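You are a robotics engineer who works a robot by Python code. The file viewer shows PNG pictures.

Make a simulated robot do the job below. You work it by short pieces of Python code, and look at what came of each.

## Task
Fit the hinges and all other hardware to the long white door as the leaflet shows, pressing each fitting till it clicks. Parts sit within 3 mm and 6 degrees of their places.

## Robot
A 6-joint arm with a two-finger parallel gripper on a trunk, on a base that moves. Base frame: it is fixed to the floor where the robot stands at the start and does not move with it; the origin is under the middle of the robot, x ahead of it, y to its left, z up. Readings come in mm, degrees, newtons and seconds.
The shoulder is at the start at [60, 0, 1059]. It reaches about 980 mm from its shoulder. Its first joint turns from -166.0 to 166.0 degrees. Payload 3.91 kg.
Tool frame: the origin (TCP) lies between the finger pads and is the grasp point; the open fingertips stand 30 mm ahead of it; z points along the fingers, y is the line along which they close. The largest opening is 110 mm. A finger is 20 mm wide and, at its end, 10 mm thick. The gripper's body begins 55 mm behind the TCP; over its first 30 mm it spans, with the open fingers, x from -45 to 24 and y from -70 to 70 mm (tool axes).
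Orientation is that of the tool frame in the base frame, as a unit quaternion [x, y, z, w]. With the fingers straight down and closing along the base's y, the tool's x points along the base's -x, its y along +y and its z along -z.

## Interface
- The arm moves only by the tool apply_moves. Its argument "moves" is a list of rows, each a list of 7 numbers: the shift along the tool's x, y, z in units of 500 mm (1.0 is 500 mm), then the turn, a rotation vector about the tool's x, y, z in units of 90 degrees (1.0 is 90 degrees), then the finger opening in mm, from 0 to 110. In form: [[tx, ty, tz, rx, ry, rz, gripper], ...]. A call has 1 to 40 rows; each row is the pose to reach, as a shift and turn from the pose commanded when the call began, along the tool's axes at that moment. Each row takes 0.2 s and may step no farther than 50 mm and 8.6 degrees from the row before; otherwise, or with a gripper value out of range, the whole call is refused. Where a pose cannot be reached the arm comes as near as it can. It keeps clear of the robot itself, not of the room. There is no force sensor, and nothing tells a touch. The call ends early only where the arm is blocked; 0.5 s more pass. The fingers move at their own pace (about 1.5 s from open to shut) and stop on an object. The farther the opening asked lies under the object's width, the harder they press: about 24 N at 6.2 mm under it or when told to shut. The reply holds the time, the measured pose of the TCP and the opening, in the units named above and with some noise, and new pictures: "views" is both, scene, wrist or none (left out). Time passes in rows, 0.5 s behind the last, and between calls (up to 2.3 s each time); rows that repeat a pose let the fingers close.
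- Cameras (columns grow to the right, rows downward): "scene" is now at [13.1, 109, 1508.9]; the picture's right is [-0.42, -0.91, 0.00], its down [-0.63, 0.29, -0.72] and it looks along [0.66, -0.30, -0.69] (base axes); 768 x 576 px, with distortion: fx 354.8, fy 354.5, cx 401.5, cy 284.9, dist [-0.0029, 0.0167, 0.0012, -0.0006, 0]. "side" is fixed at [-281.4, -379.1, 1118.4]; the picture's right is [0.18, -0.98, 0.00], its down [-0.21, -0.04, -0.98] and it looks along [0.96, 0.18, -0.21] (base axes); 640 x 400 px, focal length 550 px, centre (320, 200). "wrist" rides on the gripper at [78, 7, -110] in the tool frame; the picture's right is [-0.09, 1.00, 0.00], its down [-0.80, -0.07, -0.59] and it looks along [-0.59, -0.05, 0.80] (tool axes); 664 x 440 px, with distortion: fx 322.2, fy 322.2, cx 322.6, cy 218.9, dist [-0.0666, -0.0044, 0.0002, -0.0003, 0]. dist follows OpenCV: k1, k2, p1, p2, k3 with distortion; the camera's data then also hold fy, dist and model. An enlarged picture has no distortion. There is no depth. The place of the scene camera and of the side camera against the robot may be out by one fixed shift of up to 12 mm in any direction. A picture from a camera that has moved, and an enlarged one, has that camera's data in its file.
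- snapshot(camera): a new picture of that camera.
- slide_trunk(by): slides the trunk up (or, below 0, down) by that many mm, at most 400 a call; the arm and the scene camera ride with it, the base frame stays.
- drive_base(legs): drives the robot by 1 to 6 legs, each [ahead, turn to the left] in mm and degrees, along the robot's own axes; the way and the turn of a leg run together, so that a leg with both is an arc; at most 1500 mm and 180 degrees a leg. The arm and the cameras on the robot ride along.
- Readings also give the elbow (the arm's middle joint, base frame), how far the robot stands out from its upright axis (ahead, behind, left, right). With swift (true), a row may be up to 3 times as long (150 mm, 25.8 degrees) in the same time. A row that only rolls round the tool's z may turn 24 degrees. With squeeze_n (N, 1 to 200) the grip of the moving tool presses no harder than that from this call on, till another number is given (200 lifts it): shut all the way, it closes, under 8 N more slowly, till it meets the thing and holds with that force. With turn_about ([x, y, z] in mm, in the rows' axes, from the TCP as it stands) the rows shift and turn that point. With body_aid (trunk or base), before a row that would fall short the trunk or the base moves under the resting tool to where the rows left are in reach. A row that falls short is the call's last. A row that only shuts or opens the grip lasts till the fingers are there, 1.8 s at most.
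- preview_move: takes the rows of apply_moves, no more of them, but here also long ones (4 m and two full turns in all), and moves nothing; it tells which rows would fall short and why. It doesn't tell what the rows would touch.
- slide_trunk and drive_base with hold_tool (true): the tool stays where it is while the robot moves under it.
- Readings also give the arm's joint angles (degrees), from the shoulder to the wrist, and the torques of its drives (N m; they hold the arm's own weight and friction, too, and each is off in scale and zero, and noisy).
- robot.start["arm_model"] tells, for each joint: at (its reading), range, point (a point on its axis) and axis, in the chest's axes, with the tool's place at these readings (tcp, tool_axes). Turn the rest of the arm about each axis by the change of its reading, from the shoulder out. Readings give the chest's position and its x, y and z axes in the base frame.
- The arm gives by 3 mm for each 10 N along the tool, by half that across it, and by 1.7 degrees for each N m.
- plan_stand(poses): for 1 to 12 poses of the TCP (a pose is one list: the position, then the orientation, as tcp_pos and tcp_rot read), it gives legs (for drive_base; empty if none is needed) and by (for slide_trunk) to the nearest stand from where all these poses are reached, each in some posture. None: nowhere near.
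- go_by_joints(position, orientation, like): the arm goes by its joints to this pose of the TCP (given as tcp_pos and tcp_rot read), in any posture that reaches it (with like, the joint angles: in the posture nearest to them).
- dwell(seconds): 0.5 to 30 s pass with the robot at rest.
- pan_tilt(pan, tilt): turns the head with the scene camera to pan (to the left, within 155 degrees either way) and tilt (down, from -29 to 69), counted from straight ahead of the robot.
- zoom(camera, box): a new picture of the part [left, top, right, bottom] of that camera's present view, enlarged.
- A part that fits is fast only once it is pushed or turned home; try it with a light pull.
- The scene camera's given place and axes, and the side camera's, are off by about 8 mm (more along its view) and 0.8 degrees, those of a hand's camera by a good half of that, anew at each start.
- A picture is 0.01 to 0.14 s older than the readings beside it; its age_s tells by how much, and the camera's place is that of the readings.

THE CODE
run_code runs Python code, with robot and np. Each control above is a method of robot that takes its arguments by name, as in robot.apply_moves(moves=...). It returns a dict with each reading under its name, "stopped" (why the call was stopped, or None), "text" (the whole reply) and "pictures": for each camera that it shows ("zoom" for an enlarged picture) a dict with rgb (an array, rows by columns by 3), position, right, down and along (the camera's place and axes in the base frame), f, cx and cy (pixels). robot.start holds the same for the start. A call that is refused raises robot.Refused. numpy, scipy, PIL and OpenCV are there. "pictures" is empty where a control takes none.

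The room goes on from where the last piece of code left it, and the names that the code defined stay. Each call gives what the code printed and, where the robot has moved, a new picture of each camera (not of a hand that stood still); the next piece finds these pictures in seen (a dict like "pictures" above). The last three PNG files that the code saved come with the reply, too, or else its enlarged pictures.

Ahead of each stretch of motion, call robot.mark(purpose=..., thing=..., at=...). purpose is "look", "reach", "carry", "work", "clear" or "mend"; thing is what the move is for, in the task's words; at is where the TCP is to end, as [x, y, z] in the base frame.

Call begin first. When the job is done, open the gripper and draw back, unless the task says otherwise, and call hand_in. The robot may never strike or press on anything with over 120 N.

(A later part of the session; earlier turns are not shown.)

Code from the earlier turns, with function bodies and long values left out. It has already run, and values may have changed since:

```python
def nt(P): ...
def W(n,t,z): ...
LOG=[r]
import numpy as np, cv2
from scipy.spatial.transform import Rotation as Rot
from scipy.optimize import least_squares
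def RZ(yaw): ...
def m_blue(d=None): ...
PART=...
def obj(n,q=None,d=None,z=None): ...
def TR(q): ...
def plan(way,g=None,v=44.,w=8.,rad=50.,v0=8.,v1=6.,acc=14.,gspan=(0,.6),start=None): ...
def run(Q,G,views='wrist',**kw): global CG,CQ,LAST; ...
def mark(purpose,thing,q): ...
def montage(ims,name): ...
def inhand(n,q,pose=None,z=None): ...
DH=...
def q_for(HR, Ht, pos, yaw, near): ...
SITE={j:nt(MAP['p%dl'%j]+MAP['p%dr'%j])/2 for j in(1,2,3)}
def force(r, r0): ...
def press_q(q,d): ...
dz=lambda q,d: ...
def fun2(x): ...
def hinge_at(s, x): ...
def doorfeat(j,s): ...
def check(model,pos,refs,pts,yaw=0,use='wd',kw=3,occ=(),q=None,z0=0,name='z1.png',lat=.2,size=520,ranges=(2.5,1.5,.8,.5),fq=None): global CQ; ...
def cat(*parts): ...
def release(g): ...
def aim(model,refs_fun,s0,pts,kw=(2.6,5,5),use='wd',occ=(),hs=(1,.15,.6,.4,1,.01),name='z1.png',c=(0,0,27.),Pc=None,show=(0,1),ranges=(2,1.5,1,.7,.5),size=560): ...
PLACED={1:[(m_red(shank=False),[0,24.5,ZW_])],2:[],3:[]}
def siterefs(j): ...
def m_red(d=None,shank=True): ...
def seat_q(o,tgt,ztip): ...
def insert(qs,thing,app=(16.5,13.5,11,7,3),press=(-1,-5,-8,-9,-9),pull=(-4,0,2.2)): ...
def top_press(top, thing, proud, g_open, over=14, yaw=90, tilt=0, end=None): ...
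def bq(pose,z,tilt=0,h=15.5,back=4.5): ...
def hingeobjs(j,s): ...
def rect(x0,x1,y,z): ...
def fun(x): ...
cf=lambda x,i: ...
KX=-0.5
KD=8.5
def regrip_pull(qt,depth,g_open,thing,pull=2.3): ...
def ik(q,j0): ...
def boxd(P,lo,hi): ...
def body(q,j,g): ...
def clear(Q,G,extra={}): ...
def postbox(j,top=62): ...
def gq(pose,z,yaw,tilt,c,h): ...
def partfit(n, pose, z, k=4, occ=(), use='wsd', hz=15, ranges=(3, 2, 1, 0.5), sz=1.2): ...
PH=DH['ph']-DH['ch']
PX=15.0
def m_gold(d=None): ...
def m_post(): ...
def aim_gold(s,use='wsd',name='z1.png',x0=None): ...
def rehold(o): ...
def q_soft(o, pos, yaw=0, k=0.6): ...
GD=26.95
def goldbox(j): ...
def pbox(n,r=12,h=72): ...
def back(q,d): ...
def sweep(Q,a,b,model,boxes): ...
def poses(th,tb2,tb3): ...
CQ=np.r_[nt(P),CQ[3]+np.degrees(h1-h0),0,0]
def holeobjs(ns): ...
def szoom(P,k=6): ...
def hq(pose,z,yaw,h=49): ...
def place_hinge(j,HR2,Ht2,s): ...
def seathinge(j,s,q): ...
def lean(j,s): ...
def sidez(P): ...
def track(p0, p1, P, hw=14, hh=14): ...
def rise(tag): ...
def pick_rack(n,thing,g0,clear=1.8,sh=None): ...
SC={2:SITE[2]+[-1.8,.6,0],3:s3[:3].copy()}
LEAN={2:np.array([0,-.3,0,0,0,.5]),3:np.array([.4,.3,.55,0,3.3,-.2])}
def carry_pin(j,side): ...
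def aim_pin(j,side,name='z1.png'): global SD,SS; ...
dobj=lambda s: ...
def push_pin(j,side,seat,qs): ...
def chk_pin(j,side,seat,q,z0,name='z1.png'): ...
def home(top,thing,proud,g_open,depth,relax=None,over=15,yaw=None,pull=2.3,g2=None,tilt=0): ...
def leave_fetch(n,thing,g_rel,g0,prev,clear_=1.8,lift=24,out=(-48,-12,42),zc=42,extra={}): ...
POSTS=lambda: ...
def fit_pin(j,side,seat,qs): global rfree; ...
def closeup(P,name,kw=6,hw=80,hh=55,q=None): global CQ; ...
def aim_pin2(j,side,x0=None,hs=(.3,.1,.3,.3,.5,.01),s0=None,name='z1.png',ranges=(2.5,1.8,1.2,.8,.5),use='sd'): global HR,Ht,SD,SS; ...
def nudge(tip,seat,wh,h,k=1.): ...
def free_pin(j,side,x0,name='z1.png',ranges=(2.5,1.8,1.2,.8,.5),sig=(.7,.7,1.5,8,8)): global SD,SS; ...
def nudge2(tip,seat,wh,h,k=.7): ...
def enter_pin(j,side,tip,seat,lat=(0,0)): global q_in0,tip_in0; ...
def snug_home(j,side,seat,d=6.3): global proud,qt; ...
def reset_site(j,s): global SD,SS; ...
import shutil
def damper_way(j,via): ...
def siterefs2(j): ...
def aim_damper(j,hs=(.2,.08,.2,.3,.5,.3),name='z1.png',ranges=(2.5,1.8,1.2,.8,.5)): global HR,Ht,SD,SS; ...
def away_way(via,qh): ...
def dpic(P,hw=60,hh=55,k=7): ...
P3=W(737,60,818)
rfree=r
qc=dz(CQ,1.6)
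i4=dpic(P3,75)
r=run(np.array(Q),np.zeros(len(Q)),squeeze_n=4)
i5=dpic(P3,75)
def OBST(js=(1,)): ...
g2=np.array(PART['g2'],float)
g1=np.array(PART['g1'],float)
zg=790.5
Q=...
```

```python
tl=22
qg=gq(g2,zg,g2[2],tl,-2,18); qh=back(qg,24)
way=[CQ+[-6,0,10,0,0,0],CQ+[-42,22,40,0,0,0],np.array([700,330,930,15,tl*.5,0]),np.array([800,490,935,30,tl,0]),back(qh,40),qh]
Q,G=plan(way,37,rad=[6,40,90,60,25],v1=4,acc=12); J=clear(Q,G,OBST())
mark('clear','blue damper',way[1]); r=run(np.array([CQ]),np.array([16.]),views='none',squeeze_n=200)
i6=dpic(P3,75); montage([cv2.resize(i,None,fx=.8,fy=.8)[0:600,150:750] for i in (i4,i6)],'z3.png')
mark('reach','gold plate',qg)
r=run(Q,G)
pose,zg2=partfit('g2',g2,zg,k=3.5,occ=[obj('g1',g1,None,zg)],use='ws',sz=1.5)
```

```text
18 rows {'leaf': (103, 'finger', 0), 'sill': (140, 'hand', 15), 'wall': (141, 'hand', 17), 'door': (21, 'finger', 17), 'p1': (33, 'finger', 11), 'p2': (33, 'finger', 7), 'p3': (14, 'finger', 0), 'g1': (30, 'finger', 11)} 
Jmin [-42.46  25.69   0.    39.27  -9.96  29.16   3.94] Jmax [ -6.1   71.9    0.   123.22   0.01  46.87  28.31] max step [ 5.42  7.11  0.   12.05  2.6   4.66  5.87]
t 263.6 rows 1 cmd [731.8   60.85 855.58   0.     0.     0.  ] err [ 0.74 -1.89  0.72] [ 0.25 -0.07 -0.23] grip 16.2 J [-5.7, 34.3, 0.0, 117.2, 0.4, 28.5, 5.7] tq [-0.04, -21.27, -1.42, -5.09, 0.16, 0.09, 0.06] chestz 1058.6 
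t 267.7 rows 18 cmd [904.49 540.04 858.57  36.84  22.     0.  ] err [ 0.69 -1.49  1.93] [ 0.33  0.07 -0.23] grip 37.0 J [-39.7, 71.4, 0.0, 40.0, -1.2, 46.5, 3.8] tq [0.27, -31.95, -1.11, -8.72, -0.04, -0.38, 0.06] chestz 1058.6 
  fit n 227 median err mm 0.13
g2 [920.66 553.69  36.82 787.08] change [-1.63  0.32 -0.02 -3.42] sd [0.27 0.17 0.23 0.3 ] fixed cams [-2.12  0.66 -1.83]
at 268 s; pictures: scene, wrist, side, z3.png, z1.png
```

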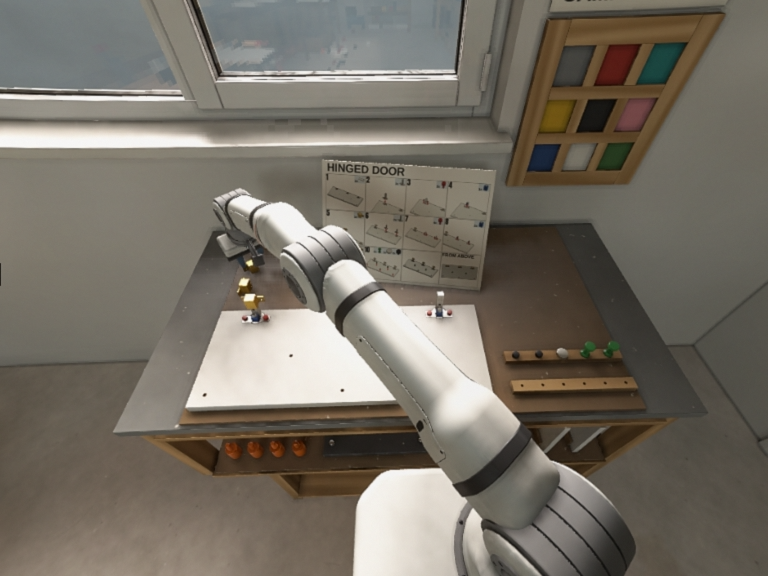

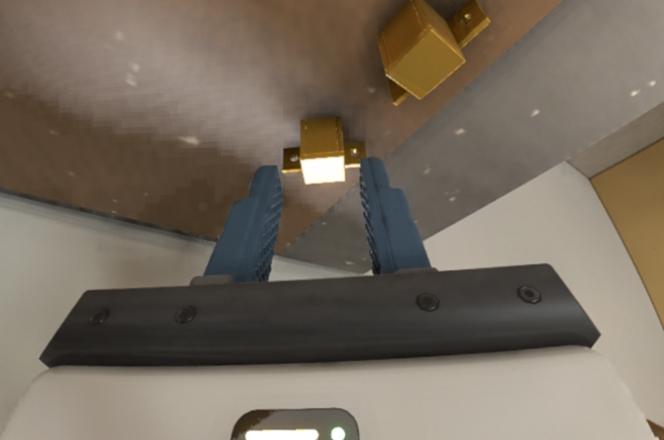

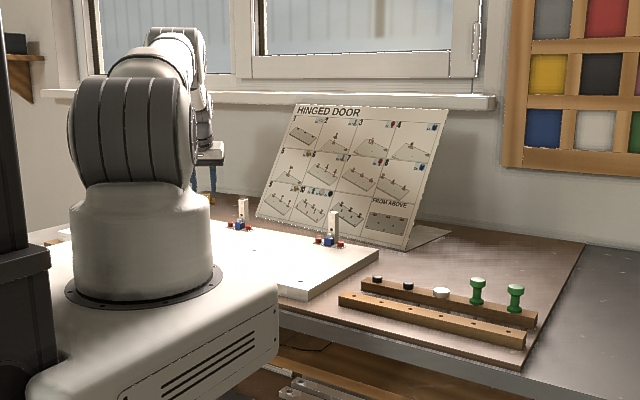

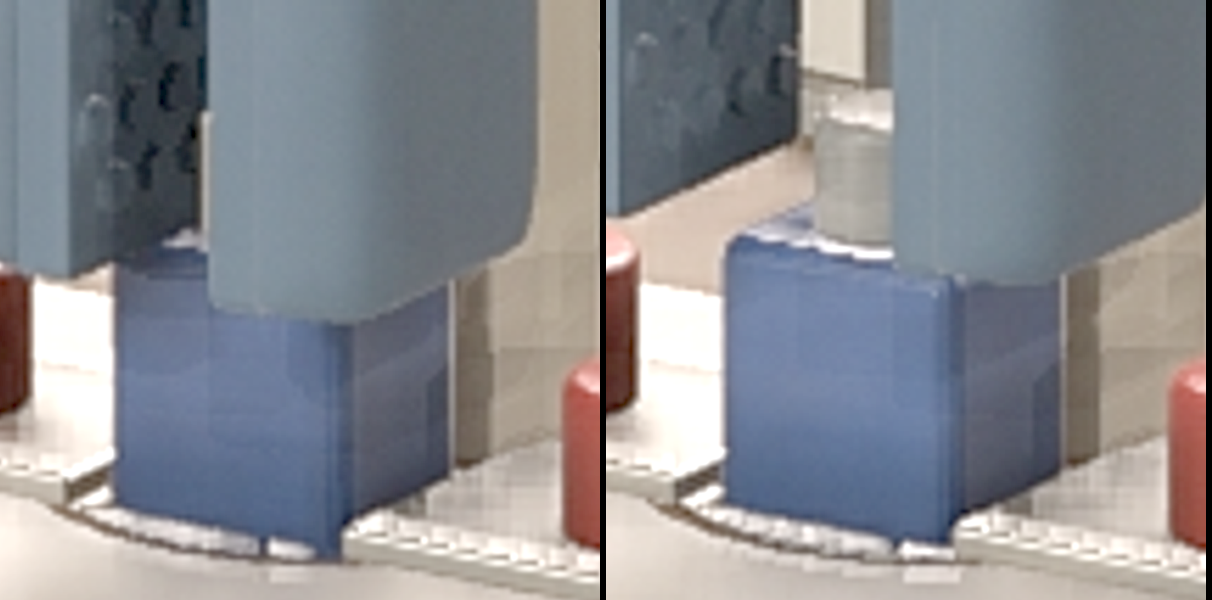

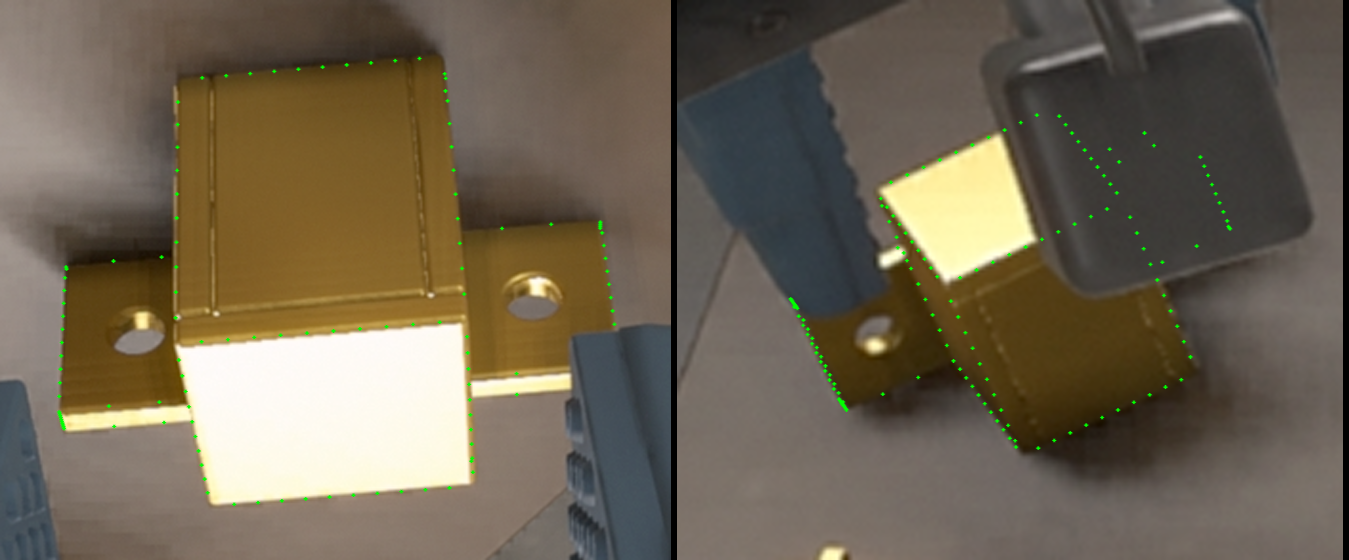

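```python
qg=gq(pose,zg2,pose[2],tl,-1,17.3); mark('reach','gold plate',qg)
Q,G=plan([back(qg,12),qg],37,v=10,v0=5,v1=3,rad=5)
r=run(*cat((Q,np.full(len(Q),37.)),([qg],[0]))); print(r['gripper_width'])
p_,z_=partfit('g2',pose,zg2,k=3.5,occ=[obj('g1',g1,None,zg2)],use='w',sz=1.5); shutil.copy('z1.png','z2.png')
pose1,zg1=partfit('g1',g1+[-1.6,.3,0],z_,k=3,use='w',sz=.7)
HR,Ht=inhand('g2',qg,np.r_[p_[:2],qg[3]],z_); print(Ht)
SC[2]=np.array([737.0,279.6,806.0])
def gold_way(j,via,tl):
    s=SC[j]+np.r_[LEAN[j][:2],0]; qh=q_for(HR,Ht,s+[PX,0,PH+7],0,[0,tl,0])
    Q1,G1=plan([dz(CQ,16)],0,v=10,v0=4,v1=10)
    Q2,G2=plan(via+[dz(qh,24),qh],0,start=Q1[-1],v0=12,rad=[30]+[80]*(len(via)-1)+[20],v1=4)
    return cat((Q1,G1),(Q2,G2))+(qh,)
Q,G,qh=gold_way(2,[CQ+[-22,-22,85,-3,0,0],np.array([800,420,955,18,tl,0])],tl)
J=clear(Q,G,OBST()); print(qh); print(np.round([nt(TR(q)[0]+TR(q)[1]@Ht) for q in Q]))
```

```text
t 269.6 rows 5 cmd [910.86 546.35 832.2   36.82  22.     0.  ] err [ 1.62 -2.03  2.4 ] [ 0.33  0.07 -0.21] grip 22.0 J [-39.8, 76.8, 0.0, 32.9, -1.2, 48.2, 3.8] tq [-0.14, -32.0, -1.36, -8.34, -0.02, -0.29, 0.03] chestz 1058.5 
22.0
  fit n 66 median err mm 0.14
g2 [919.6  553.13  37.78 787.79] change [-1.06 -0.56  0.96  0.7 ] sd [0.36 0.25 0.46 0.39] fixed cams [0. 0. 0.]
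  fit n 161 median err mm 0.06
g1 [848.92 554.48  86.3  787.25] change [ 0.01 -0.82  0.74 -0.53] sd [0.06 0.13 0.22 0.16] fixed cams [0. 0. 0.]
[ 6.38  0.19 45.32]
13 rows {'leaf': (116, 'hand', 0), 'sill': (137, 'hand', 3), 'wall': (135, 'hand', 1), 'door': (2, 'finger', 0), 'p1': (43, 'cam', 0), 'p2': (16, 'finger', 12), 'p3': (173, 'hand', 12), 'g1': (38, 'cam', 0)} 
Jmin [-39.97  28.31   0.    32.75 -35.86  20.9    3.94] Jmax [-33.83  76.45   0.   114.58  -1.55  49.38  65.98] max step [ 1.67  8.2   0.   12.85  4.69  4.96  8.11]
[740.56 278.88 919.11   0.    22.     0.  ]
[[920. 553. 795.]
 [920. 553. 804.]
 [914. 548. 821.]
 [905. 538. 850.]
 [885. 514. 878.]
 [858. 482. 890.]
 [832. 448. 900.]
 [809. 411. 905.]
 [790. 371. 906.]
 [773. 331. 903.]
 [758. 295. 900.]
 [752. 279. 885.]
 [752. 279. 875.]]
at 270 s; pictures: scene, wrist, side, z2.png, z1.png
```

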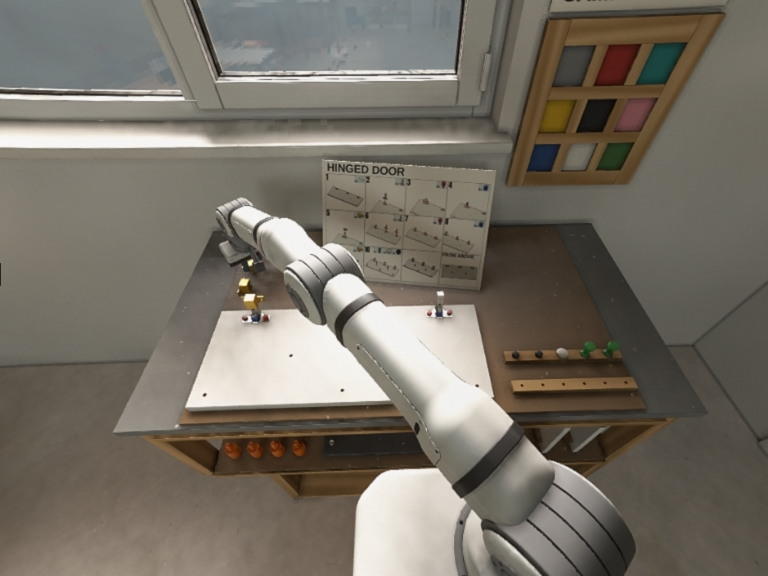

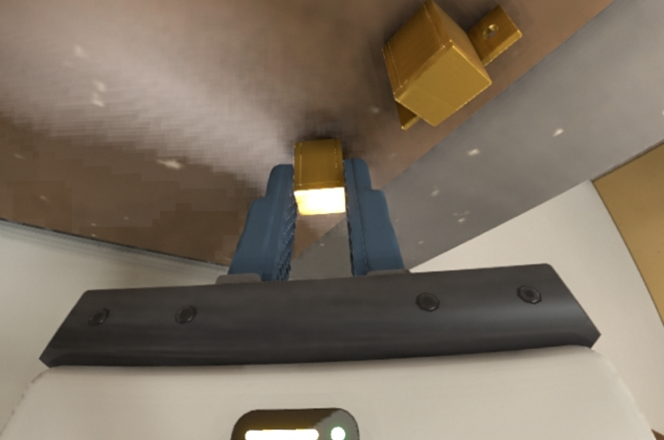

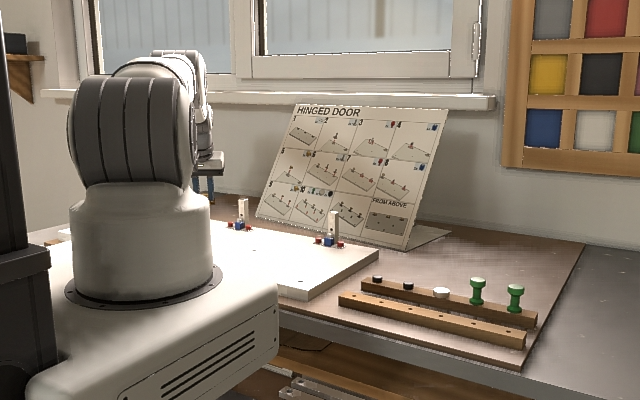

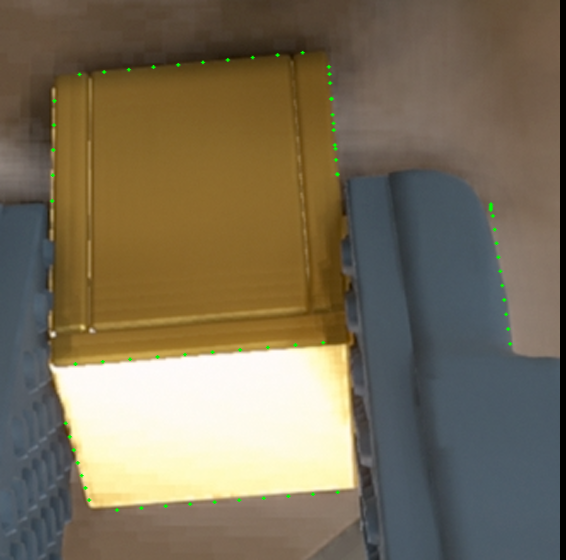

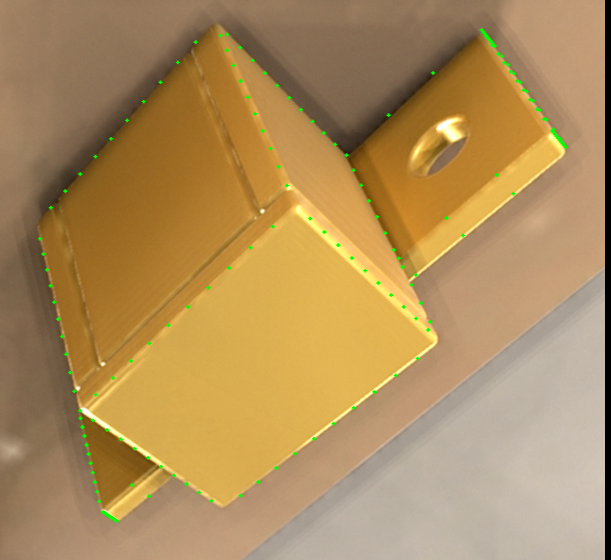

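```python
mark('carry','gold plate',dz(qh,-34))
r=run(Q,G); rfree=r
SS=np.zeros(3); SD=np.zeros(3)
def aim_g(j,hs=(1,.15,1,.5,1,.5),name='z1.png',ranges=(3,2,1.5,1,.7,.5),use='wsd'):
    global HR,Ht,SS,SD
    s0=SC[j]
    o,s,x=aim(m_gold(),siterefs2(j),s0,[W(*s0)+[0,0,8],W(*(s0+[PX,0,PH]))],kw=[3,3],use=use,occ=[dobj(s0)],show=(1,),ranges=ranges,hs=hs,name=name,c=(0,0,22.),Pc=W(*s0)+[0,0,45],size=640)
    SC[j]=s; SS=x[12:15].copy(); SD=x[15:18].copy(); HR,Ht=rehold(o)
    _,Rh,th=hinge_at(s,LEAN[j]); top=nt(th+Rh@np.array([PX,0,DH['ch']+PH]))
    e=nt(o[2])-top; print('sleeve - post top',e,'rot',nt(np.degrees(Rot.from_matrix(o[1]@Rh.T).as_rotvec())),'Ht',Ht); return o,e,top
o,e,top=aim_g(2,name='z2.png')
o2,xg=aim_gold(SC[2]+np.r_[LEAN[2][:2],0])
```

```text
t 272.6 rows 13 cmd [740.56 278.88 919.11   0.    22.     0.  ] err [ 2.2  -0.83  1.29] [0.36 0.25 0.04] grip 22.0 J [-33.6, 29.5, 0.0, 114.5, -34.1, 20.9, 64.1] tq [-0.87, -20.54, -0.93, -7.06, -0.14, -0.08, 0.12] chestz 1058.5 
  fit n 1925 median err mm 0.15
in hand [-0.57 -0.06  0.88  0.57  0.98 -0.19] sd [0.14 0.07 0.23 0.26 0.29 0.28] 
site [736.67 279.59 805.98] change [-0.33 -0.01 -0.02] sd [0.12 0.03 0.18] rot [-0.15  0.14 -0.05] cams [-1.52  0.21 -1.88 -0.09  1.18 -1.29]
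sleeve - post top [ 0.31 -0.42  6.32] rot [-0.66  0.53 -0.68] Ht [ 6.21 -0.13 46.09]
  fit n 491 median err mm 0.11
in hand [-0.02  0.01  0.01  0.14  0.17 -0.05] post vs site [15.8   0.48 61.74] sd [0.28 0.12 0.29] lean [-0.36  0.67  0.3 ]
sleeve - post top [-0.06 -0.84  6.32] rot [-0.75  1.15 -0.04]
at 273 s; pictures: scene, wrist, side, z2.png, z1.png
```

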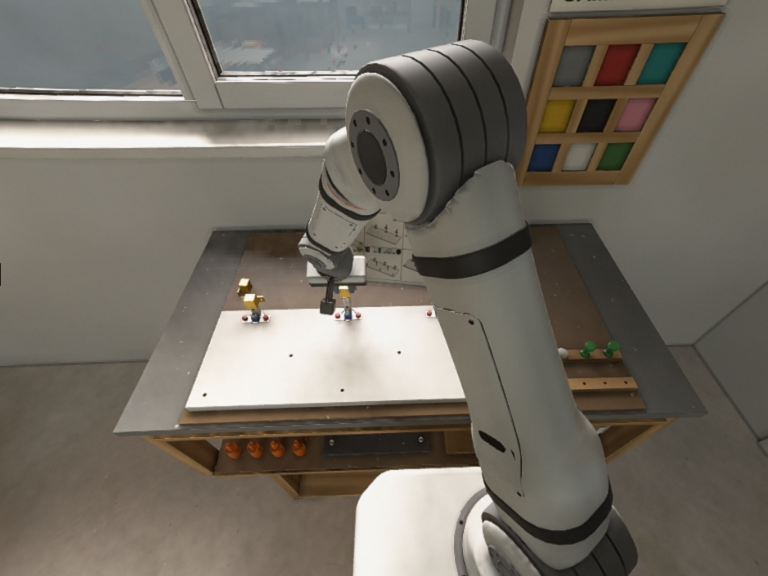

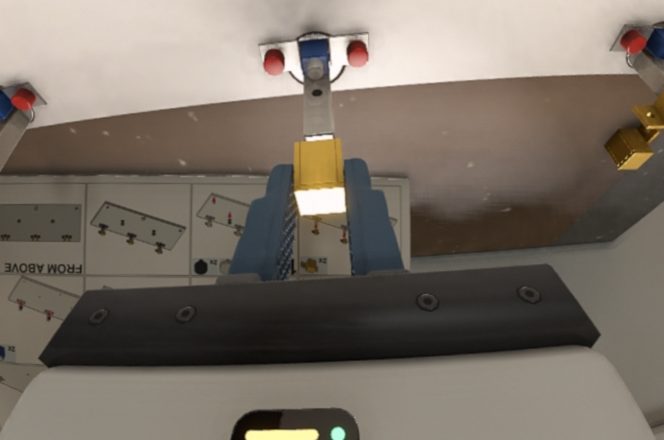

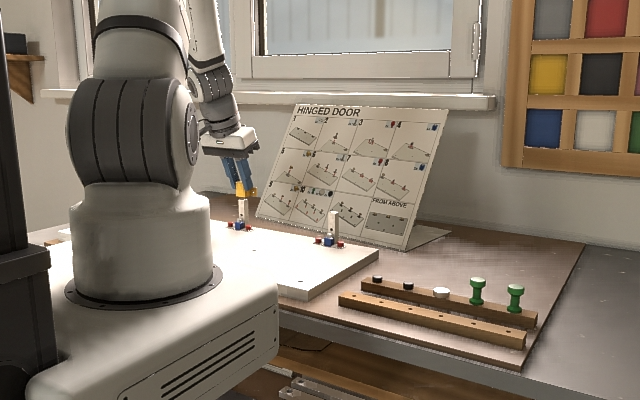

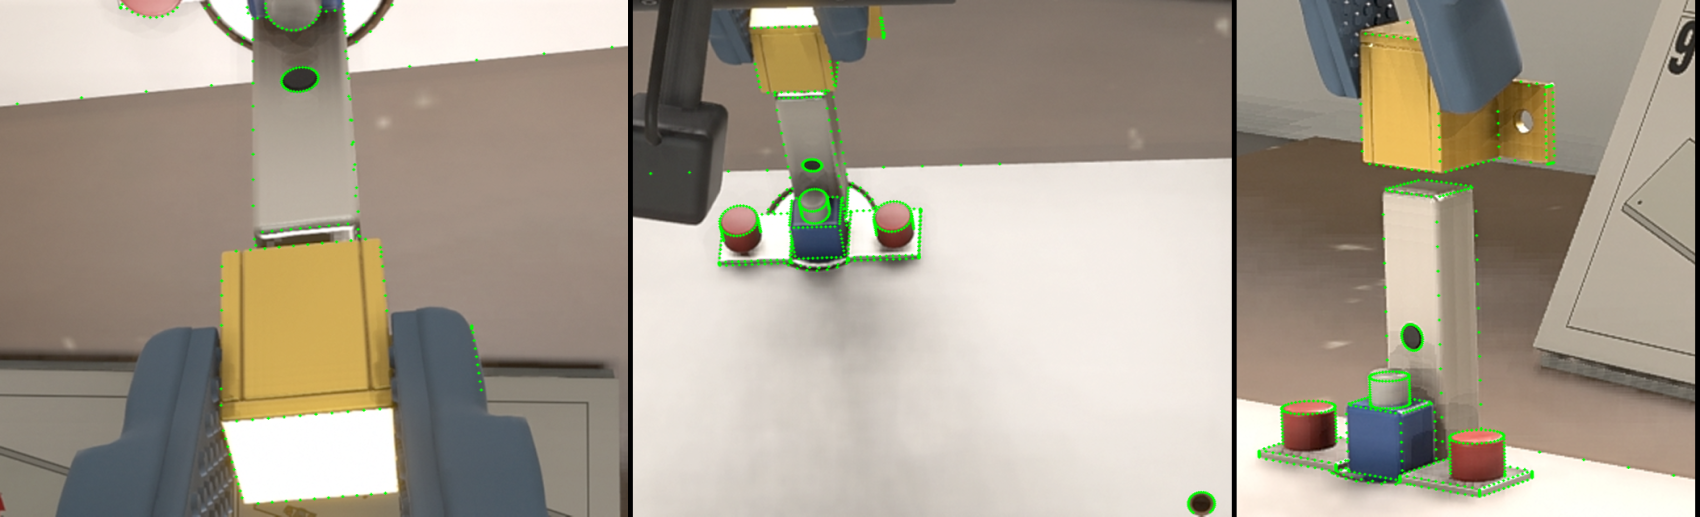

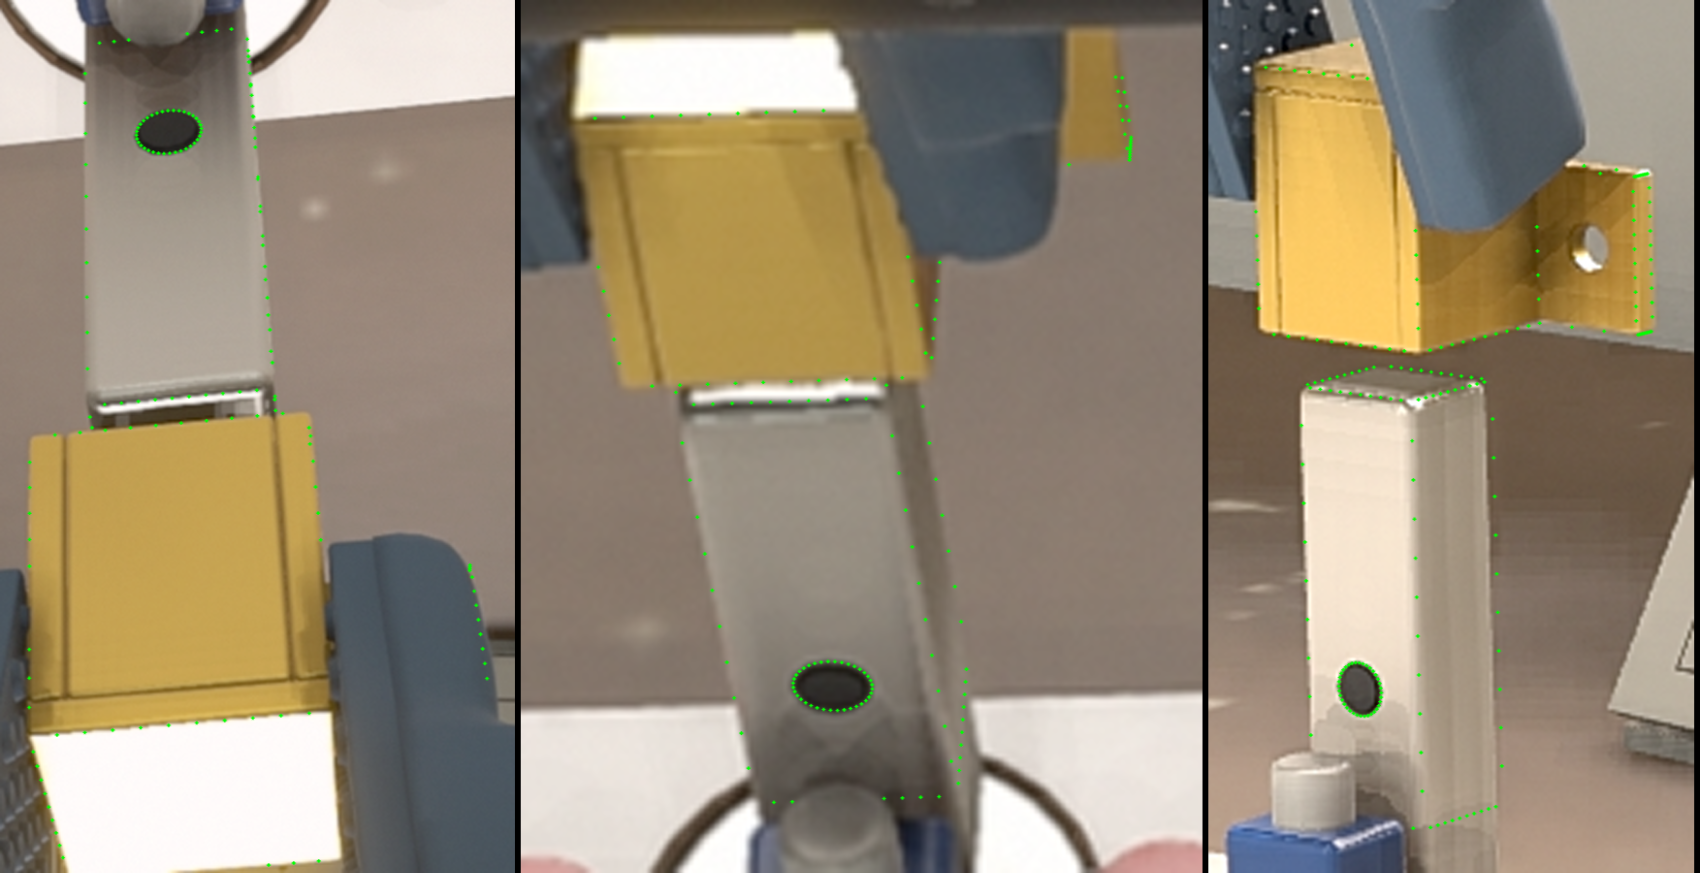

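```python
def soft_to(o,pos,Rt,k=.6):
    P,R=TR(CQ); e=Rot.from_matrix(Rt@o[1].T).as_rotvec()*k; R2=Rot.from_rotvec(e).as_matrix()@R; Ht_=R.T@(o[2]-P)
    s=least_squares(lambda a:Rot.from_matrix(TR([0,0,0,*a])[1].T@R2).as_rotvec(),CQ[3:])
    return np.r_[nt(W(*pos)-R2@Ht_),s.x]
Rp=Rot.from_rotvec(W(*np.radians(xg[9:12]))).as_matrix()@RZ(0)
q=soft_to(o2,xg[6:9]+[-.1,-.2,1.5],Rp); print(q-CQ)
r=run(np.array([np.r_[q[:2],(q[2]+CQ[2])/2,q[3:]],q]),np.zeros(2)); rfree=r
o,e,top=aim_g(2,hs=(.2,.08,.2,.3,.3,.3),name='z2.png',ranges=(2.5,1.8,1.2,.8,.5))
o2,xg=aim_gold(SC[2]+np.r_[LEAN[2][:2],0])
```

```text
[-0.26  0.41 -4.88  0.11  0.28 -0.25]
t 273.5 rows 2 cmd [740.3  279.29 914.24   0.11  22.28  -0.25] err [ 2.05 -1.29  2.16] [ 0.08  0.04 -0.08] grip 22.0 J [-33.8, 29.9, 0.0, 114.9, -36.7, 20.1, 66.9] tq [0.0, -22.08, -1.56, -6.53, -0.1, -0.14, -0.06] chestz 1058.5 
  fit n 1826 median err mm 0.14
in hand [-0.02  0.01  0.05  0.02  0.02 -0.01] sd [0.09 0.05 0.14 0.2  0.2  0.22] 
site [736.36 279.31 805.79] change [-0.3  -0.28 -0.19] sd [0.11 0.03 0.15] rot [-0.05  0.1   0.  ] cams [-1.96  0.01 -1.75 -0.48  0.76 -1.43]
sleeve - post top [0.6  0.5  1.65] rot [-0.45  0.26 -0.47] Ht [ 6.2  -0.13 46.14]
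  fit n 452 median err mm 0.11
in hand [-0.01  0.02  0.05 -0.07  0.13 -0.06] post vs site [15.23  0.3  62.03] sd [0.34 0.18 0.28] lean [-0.08 -0.11  0.41]
sleeve - post top [0.82 0.36 1.32] rot [-0.35  0.83  0.25]
at 274 s; pictures: scene, wrist, side, z2.png, z1.png
```

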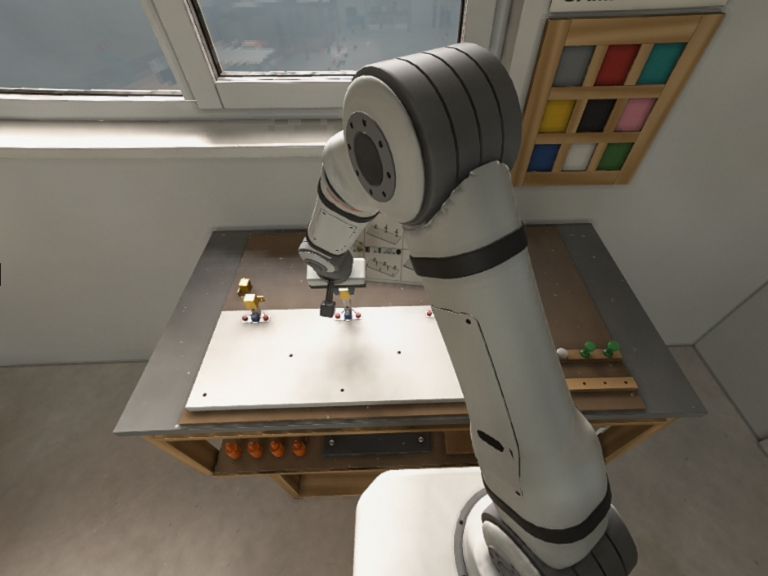

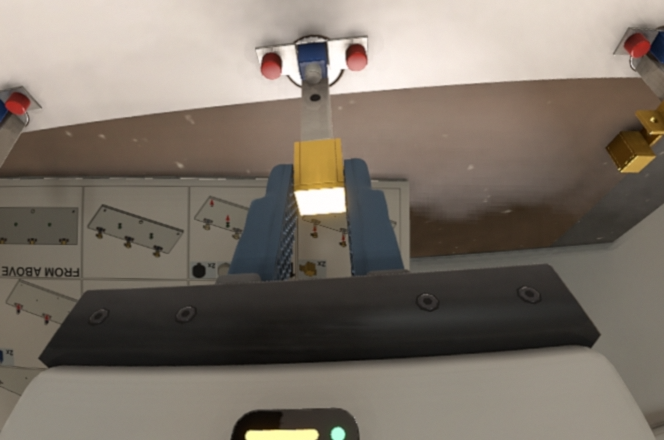

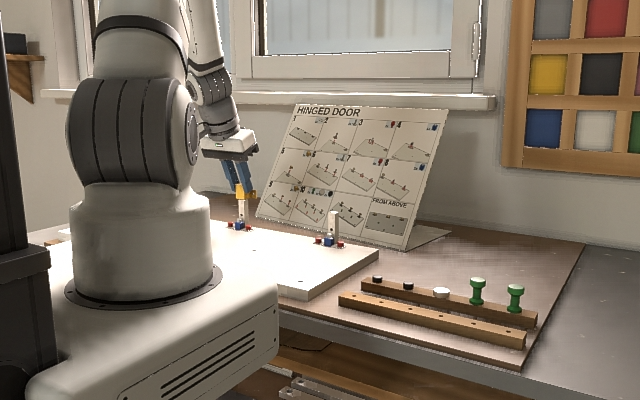

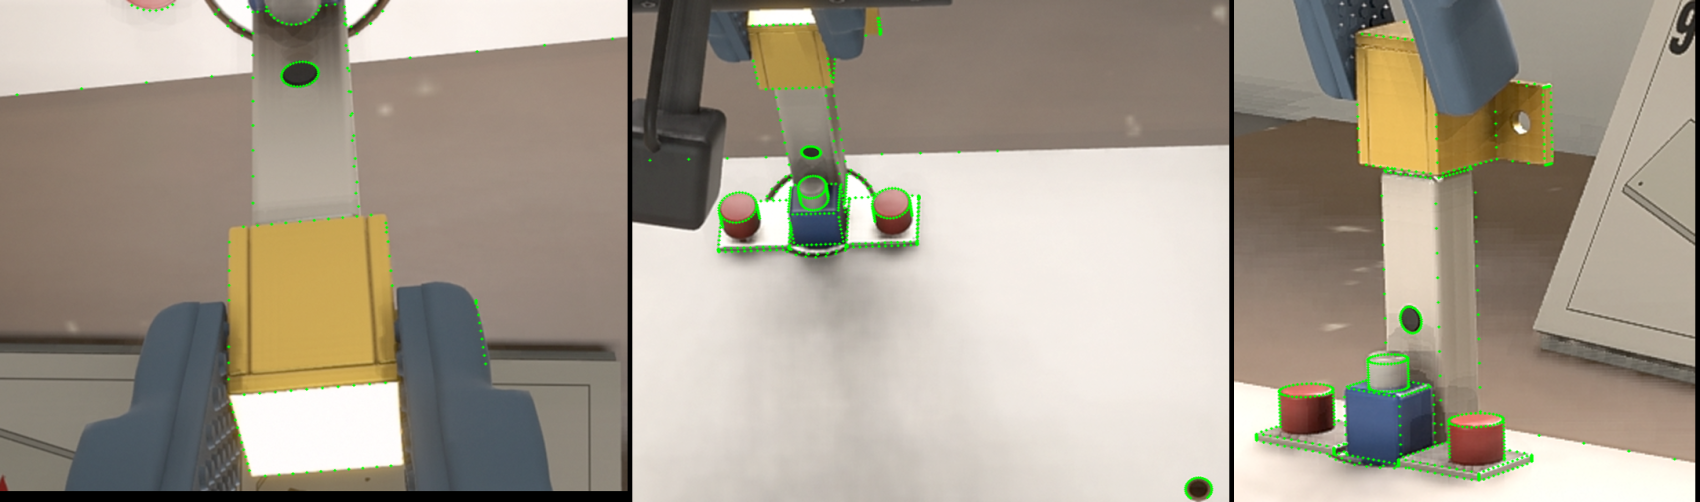

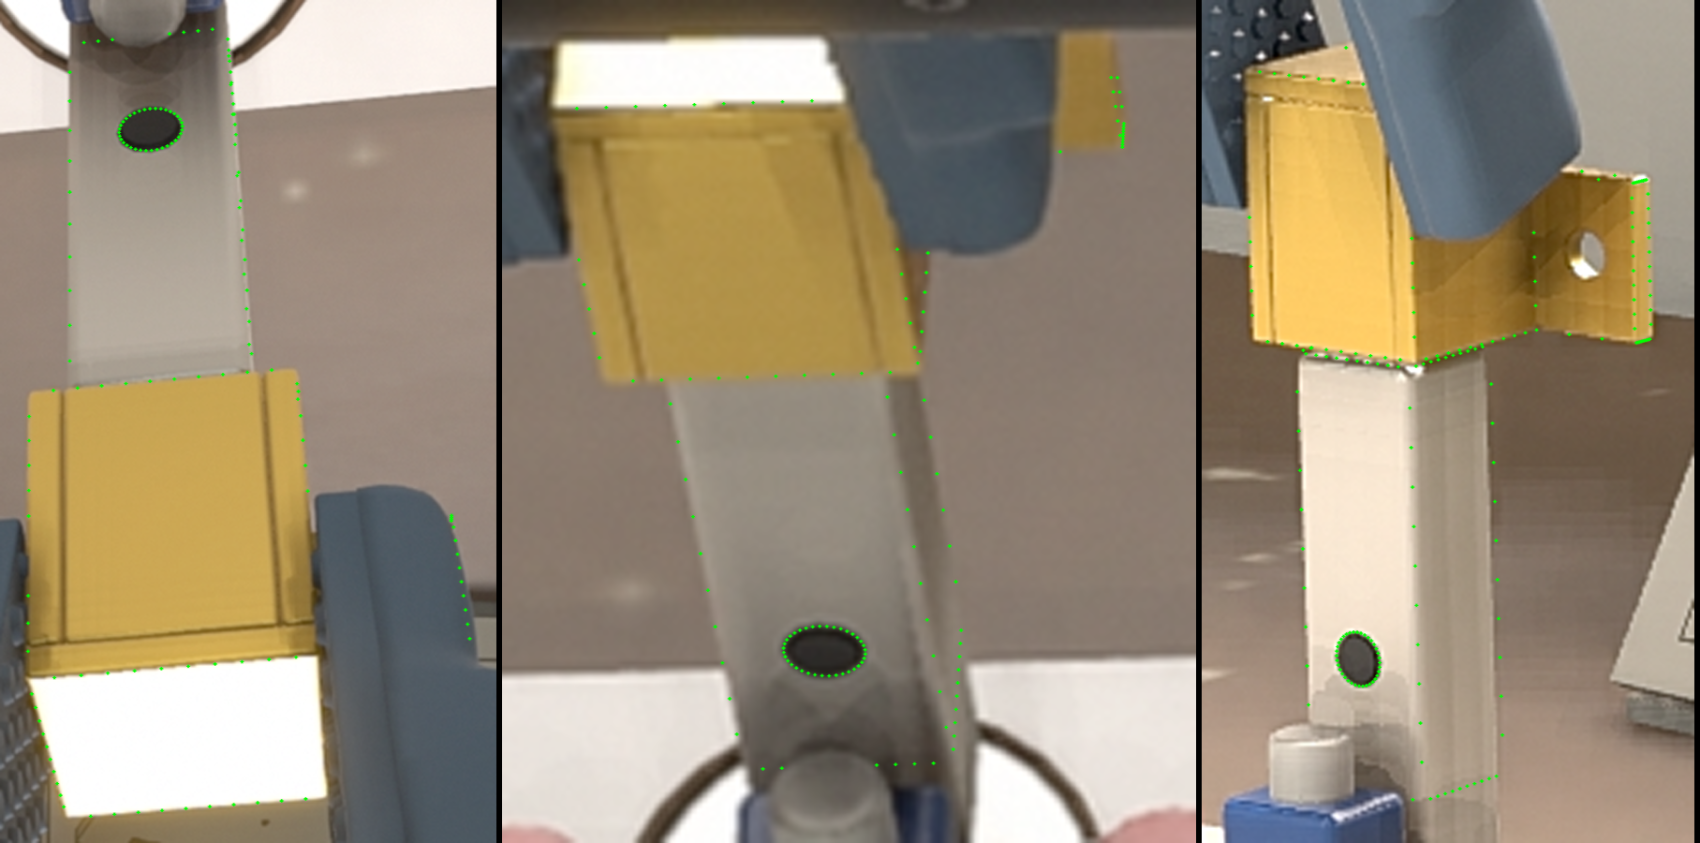

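```python
q0=CQ.copy(); site_free=SC[2].copy()
Q=[q0+[-.5,-.35,-d,0,0,0] for d in (.8,3,6.5)]
r=run(np.array(Q),np.zeros(3)); print('force',force(r,rfree))
o,e,top=aim_g(2,hs=(.3,.08,.5,.3,.8,.3),ranges=(3.5,2.5,1.8,1.2,.8,.5))
```

```text
t 274.5 rows 3 cmd [739.8  278.94 907.74   0.11  22.28  -0.25] err [ 2.19 -1.4   1.96] [ 0.15  0.31 -0.05] grip 22.0 J [-33.8, 30.6, 0.0, 115.1, -38.1, 19.4, 68.3] tq [-0.12, -20.94, -1.26, -6.65, -0.05, 0.02, 0.08] chestz 1058.5 
force [ 2.1 -0.4]
  fit n 1791 median err mm 0.14
in hand [-0.07  0.    0.09 -0.02  0.06 -0.02] sd [0.12 0.05 0.2  0.2  0.27 0.22] 
site [736.74 279.82 805.25] change [ 0.37  0.51 -0.54] sd [0.12 0.03 0.16] rot [-0.05  0.09 -0.  ] cams [-1.76  0.53 -2.25 -0.05  1.33 -2.01]
sleeve - post top [-0.2  -0.35 -4.36] rot [-0.44  0.32 -0.44] Ht [ 6.15 -0.11 46.22]
at 275 s; pictures: scene, wrist, side, z1.png
```

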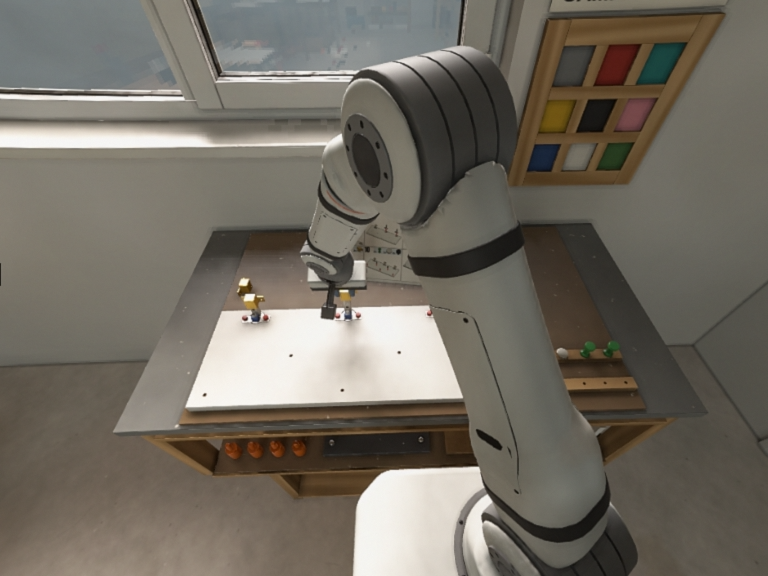

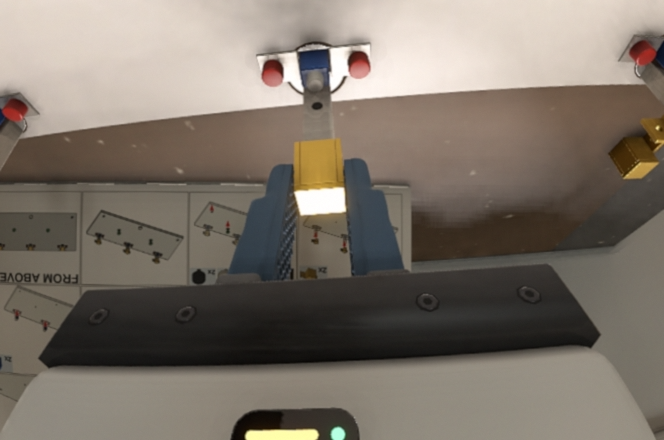

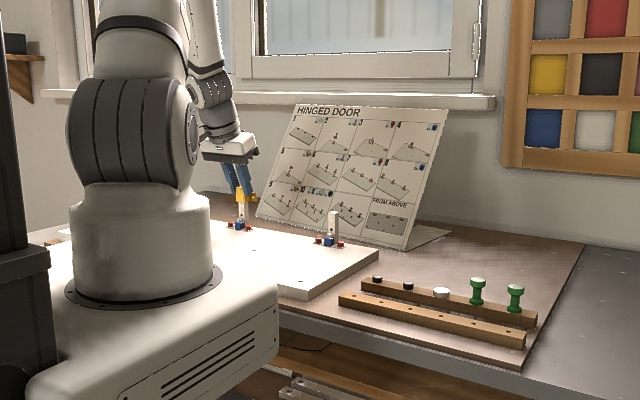

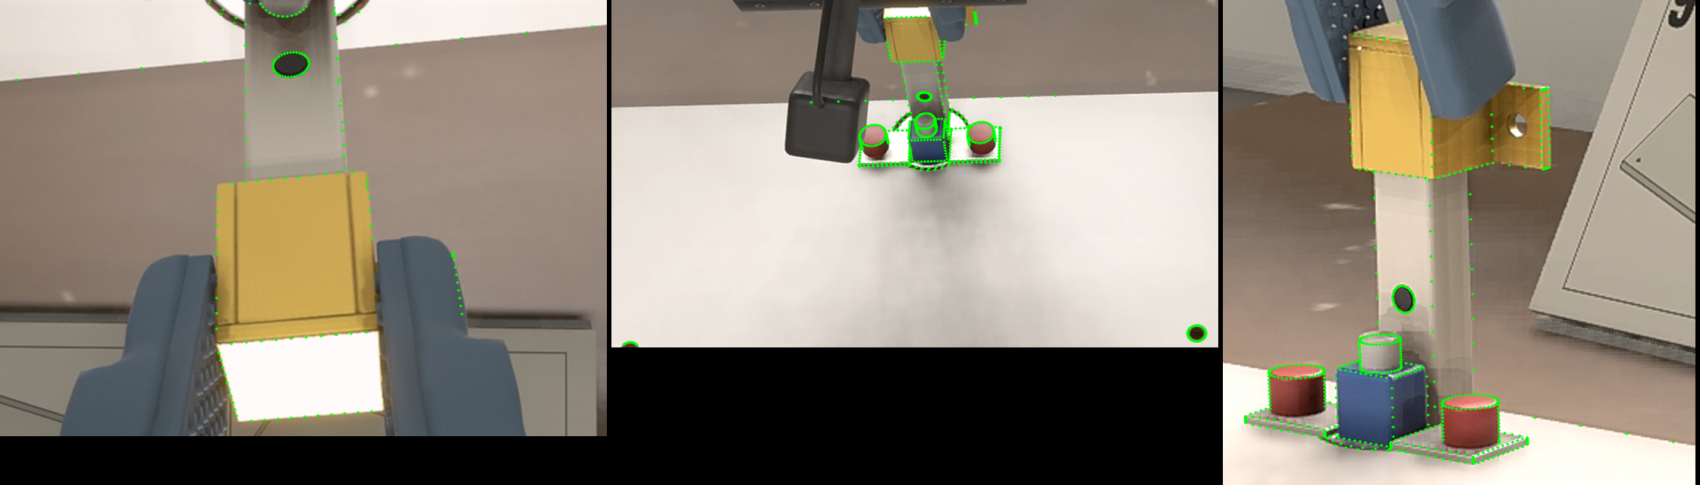

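```python
qs=CQ+[.1,.15,-(GD+e[2]),0,0,0]; mark('work','gold plate',qs)
Q=[dz(qs,16),dz(qs,9),dz(qs,3),press_q(qs,1.5),press_q(qs,5.5),press_q(qs,9),press_q(qs,9)]
r=run(np.array(Q),np.zeros(len(Q))); print('force',force(r,rfree),r['gripper_width'])
def chk_gold(j,q,z0=0,name='z1.png'):
    s=SC[j]; _,Rh,th=hinge_at(s,LEAN[j]); pos=nt(th+Rh@np.array([PX,0,DH['ch']+PH-GD]))
    return check(m_gold(),pos,siterefs2(j)(s),[W(*s)+[0,0,8],W(*pos)+[0,0,8]],q=q,occ=[dobj(s)],use='wsd',kw=3,z0=z0,ranges=(3,2,1.3,.8,.5),name=name,size=600,lat=.4)
x=chk_gold(2,qs)
P2=W(752,279.5,850); j1=dpic(P2,70,70,5)
```

```text
t 276.1 rows 7 cmd [741.6  279.1  876.15   0.11  22.28  -0.25] err [-0.25 -1.27  9.05] [ 0.3  -0.51 -0.06] grip 22.5 J [-33.8, 33.5, 0.0, 115.4, -46.2, 16.7, 76.7] tq [1.17, -11.82, -1.61, -2.46, 0.12, 0.42, 0.15] chestz 1059.0 
force [18.9 14. ] 22.5
  fit n 1929 median err mm 0.16
part off [-0.08  0.11  0.31] sd z 0.12 rot [0.3  0.87 0.59] hand shift [ 0.3   0.19 -1.08] [ 0.2  -1.11 -0.15]
at 276 s; pictures: scene, wrist, side, z1.png
```

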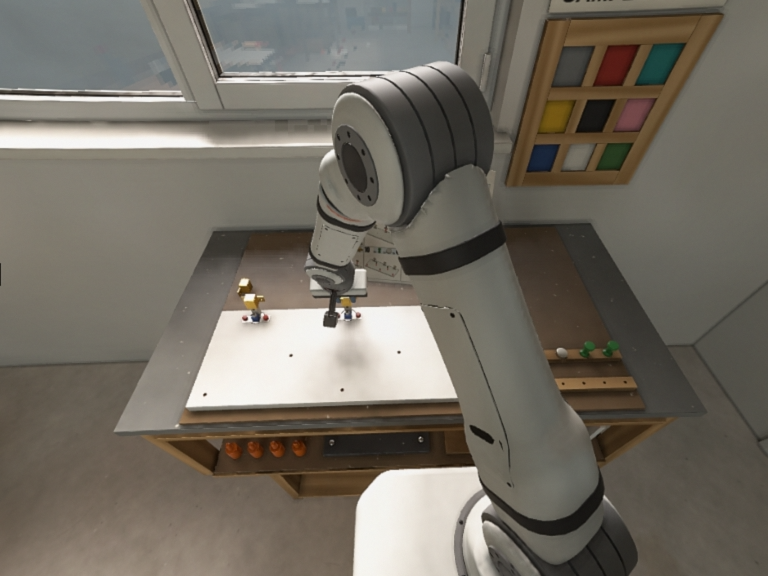

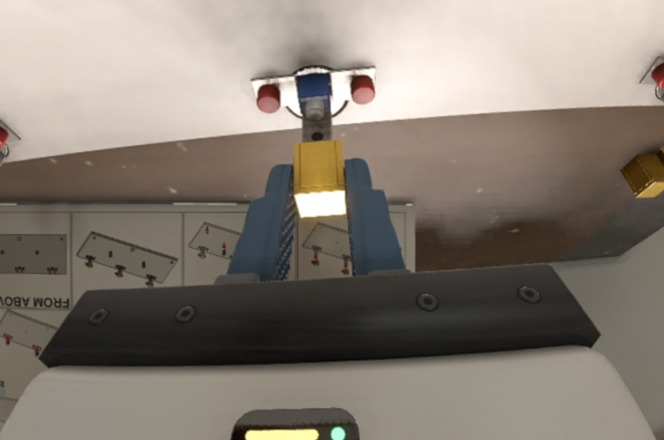

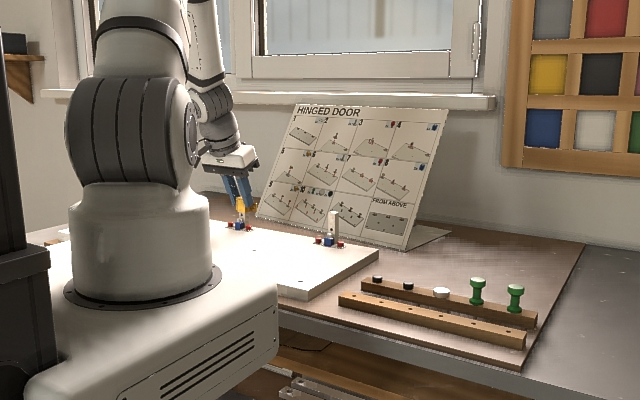

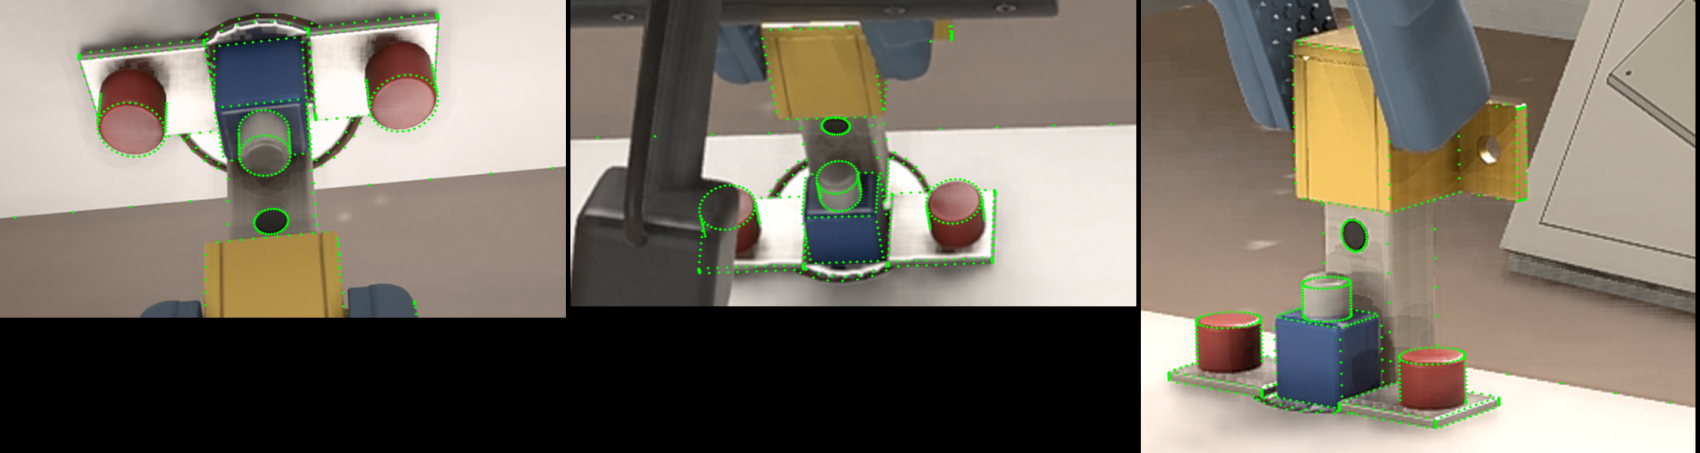

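```python
qn=dz(qs,-1.1)
Q=[press_q(qn,3.5),press_q(qn,.5),dz(qn,1.3),dz(qn,2.8),dz(qn,4)]
r=run(np.array(Q),np.zeros(len(Q)),squeeze_n=4); print('force',force(r,rfree),r['gripper_width'])
j2=dpic(P2,70,70,5); montage([j1,j2],'z2.png')
x=chk_gold(2,dz(qs,1))
```

```text
t 277.4 rows 5 cmd [739.9  279.09 888.05   0.11  22.28  -0.25] err [ 1.24 -1.57  1.35] [0.03 0.17 0.04] grip 22.9 J [-33.7, 33.0, 0.0, 115.3, -43.1, 17.3, 73.5] tq [0.54, -22.49, -1.25, -6.96, -0.29, -0.13, 0.0] chestz 1058.0 
force [-0.8 -1.5] 22.9
  fit n 1934 median err mm 0.15
part off [-0.4   0.    0.51] sd z 0.12 rot [0.31 0.34 0.3 ] hand shift [ 0.05  0.1  -0.64] [-0.   -0.43 -0.09]
at 277 s; pictures: scene, wrist, side, z2.png, z1.png
```

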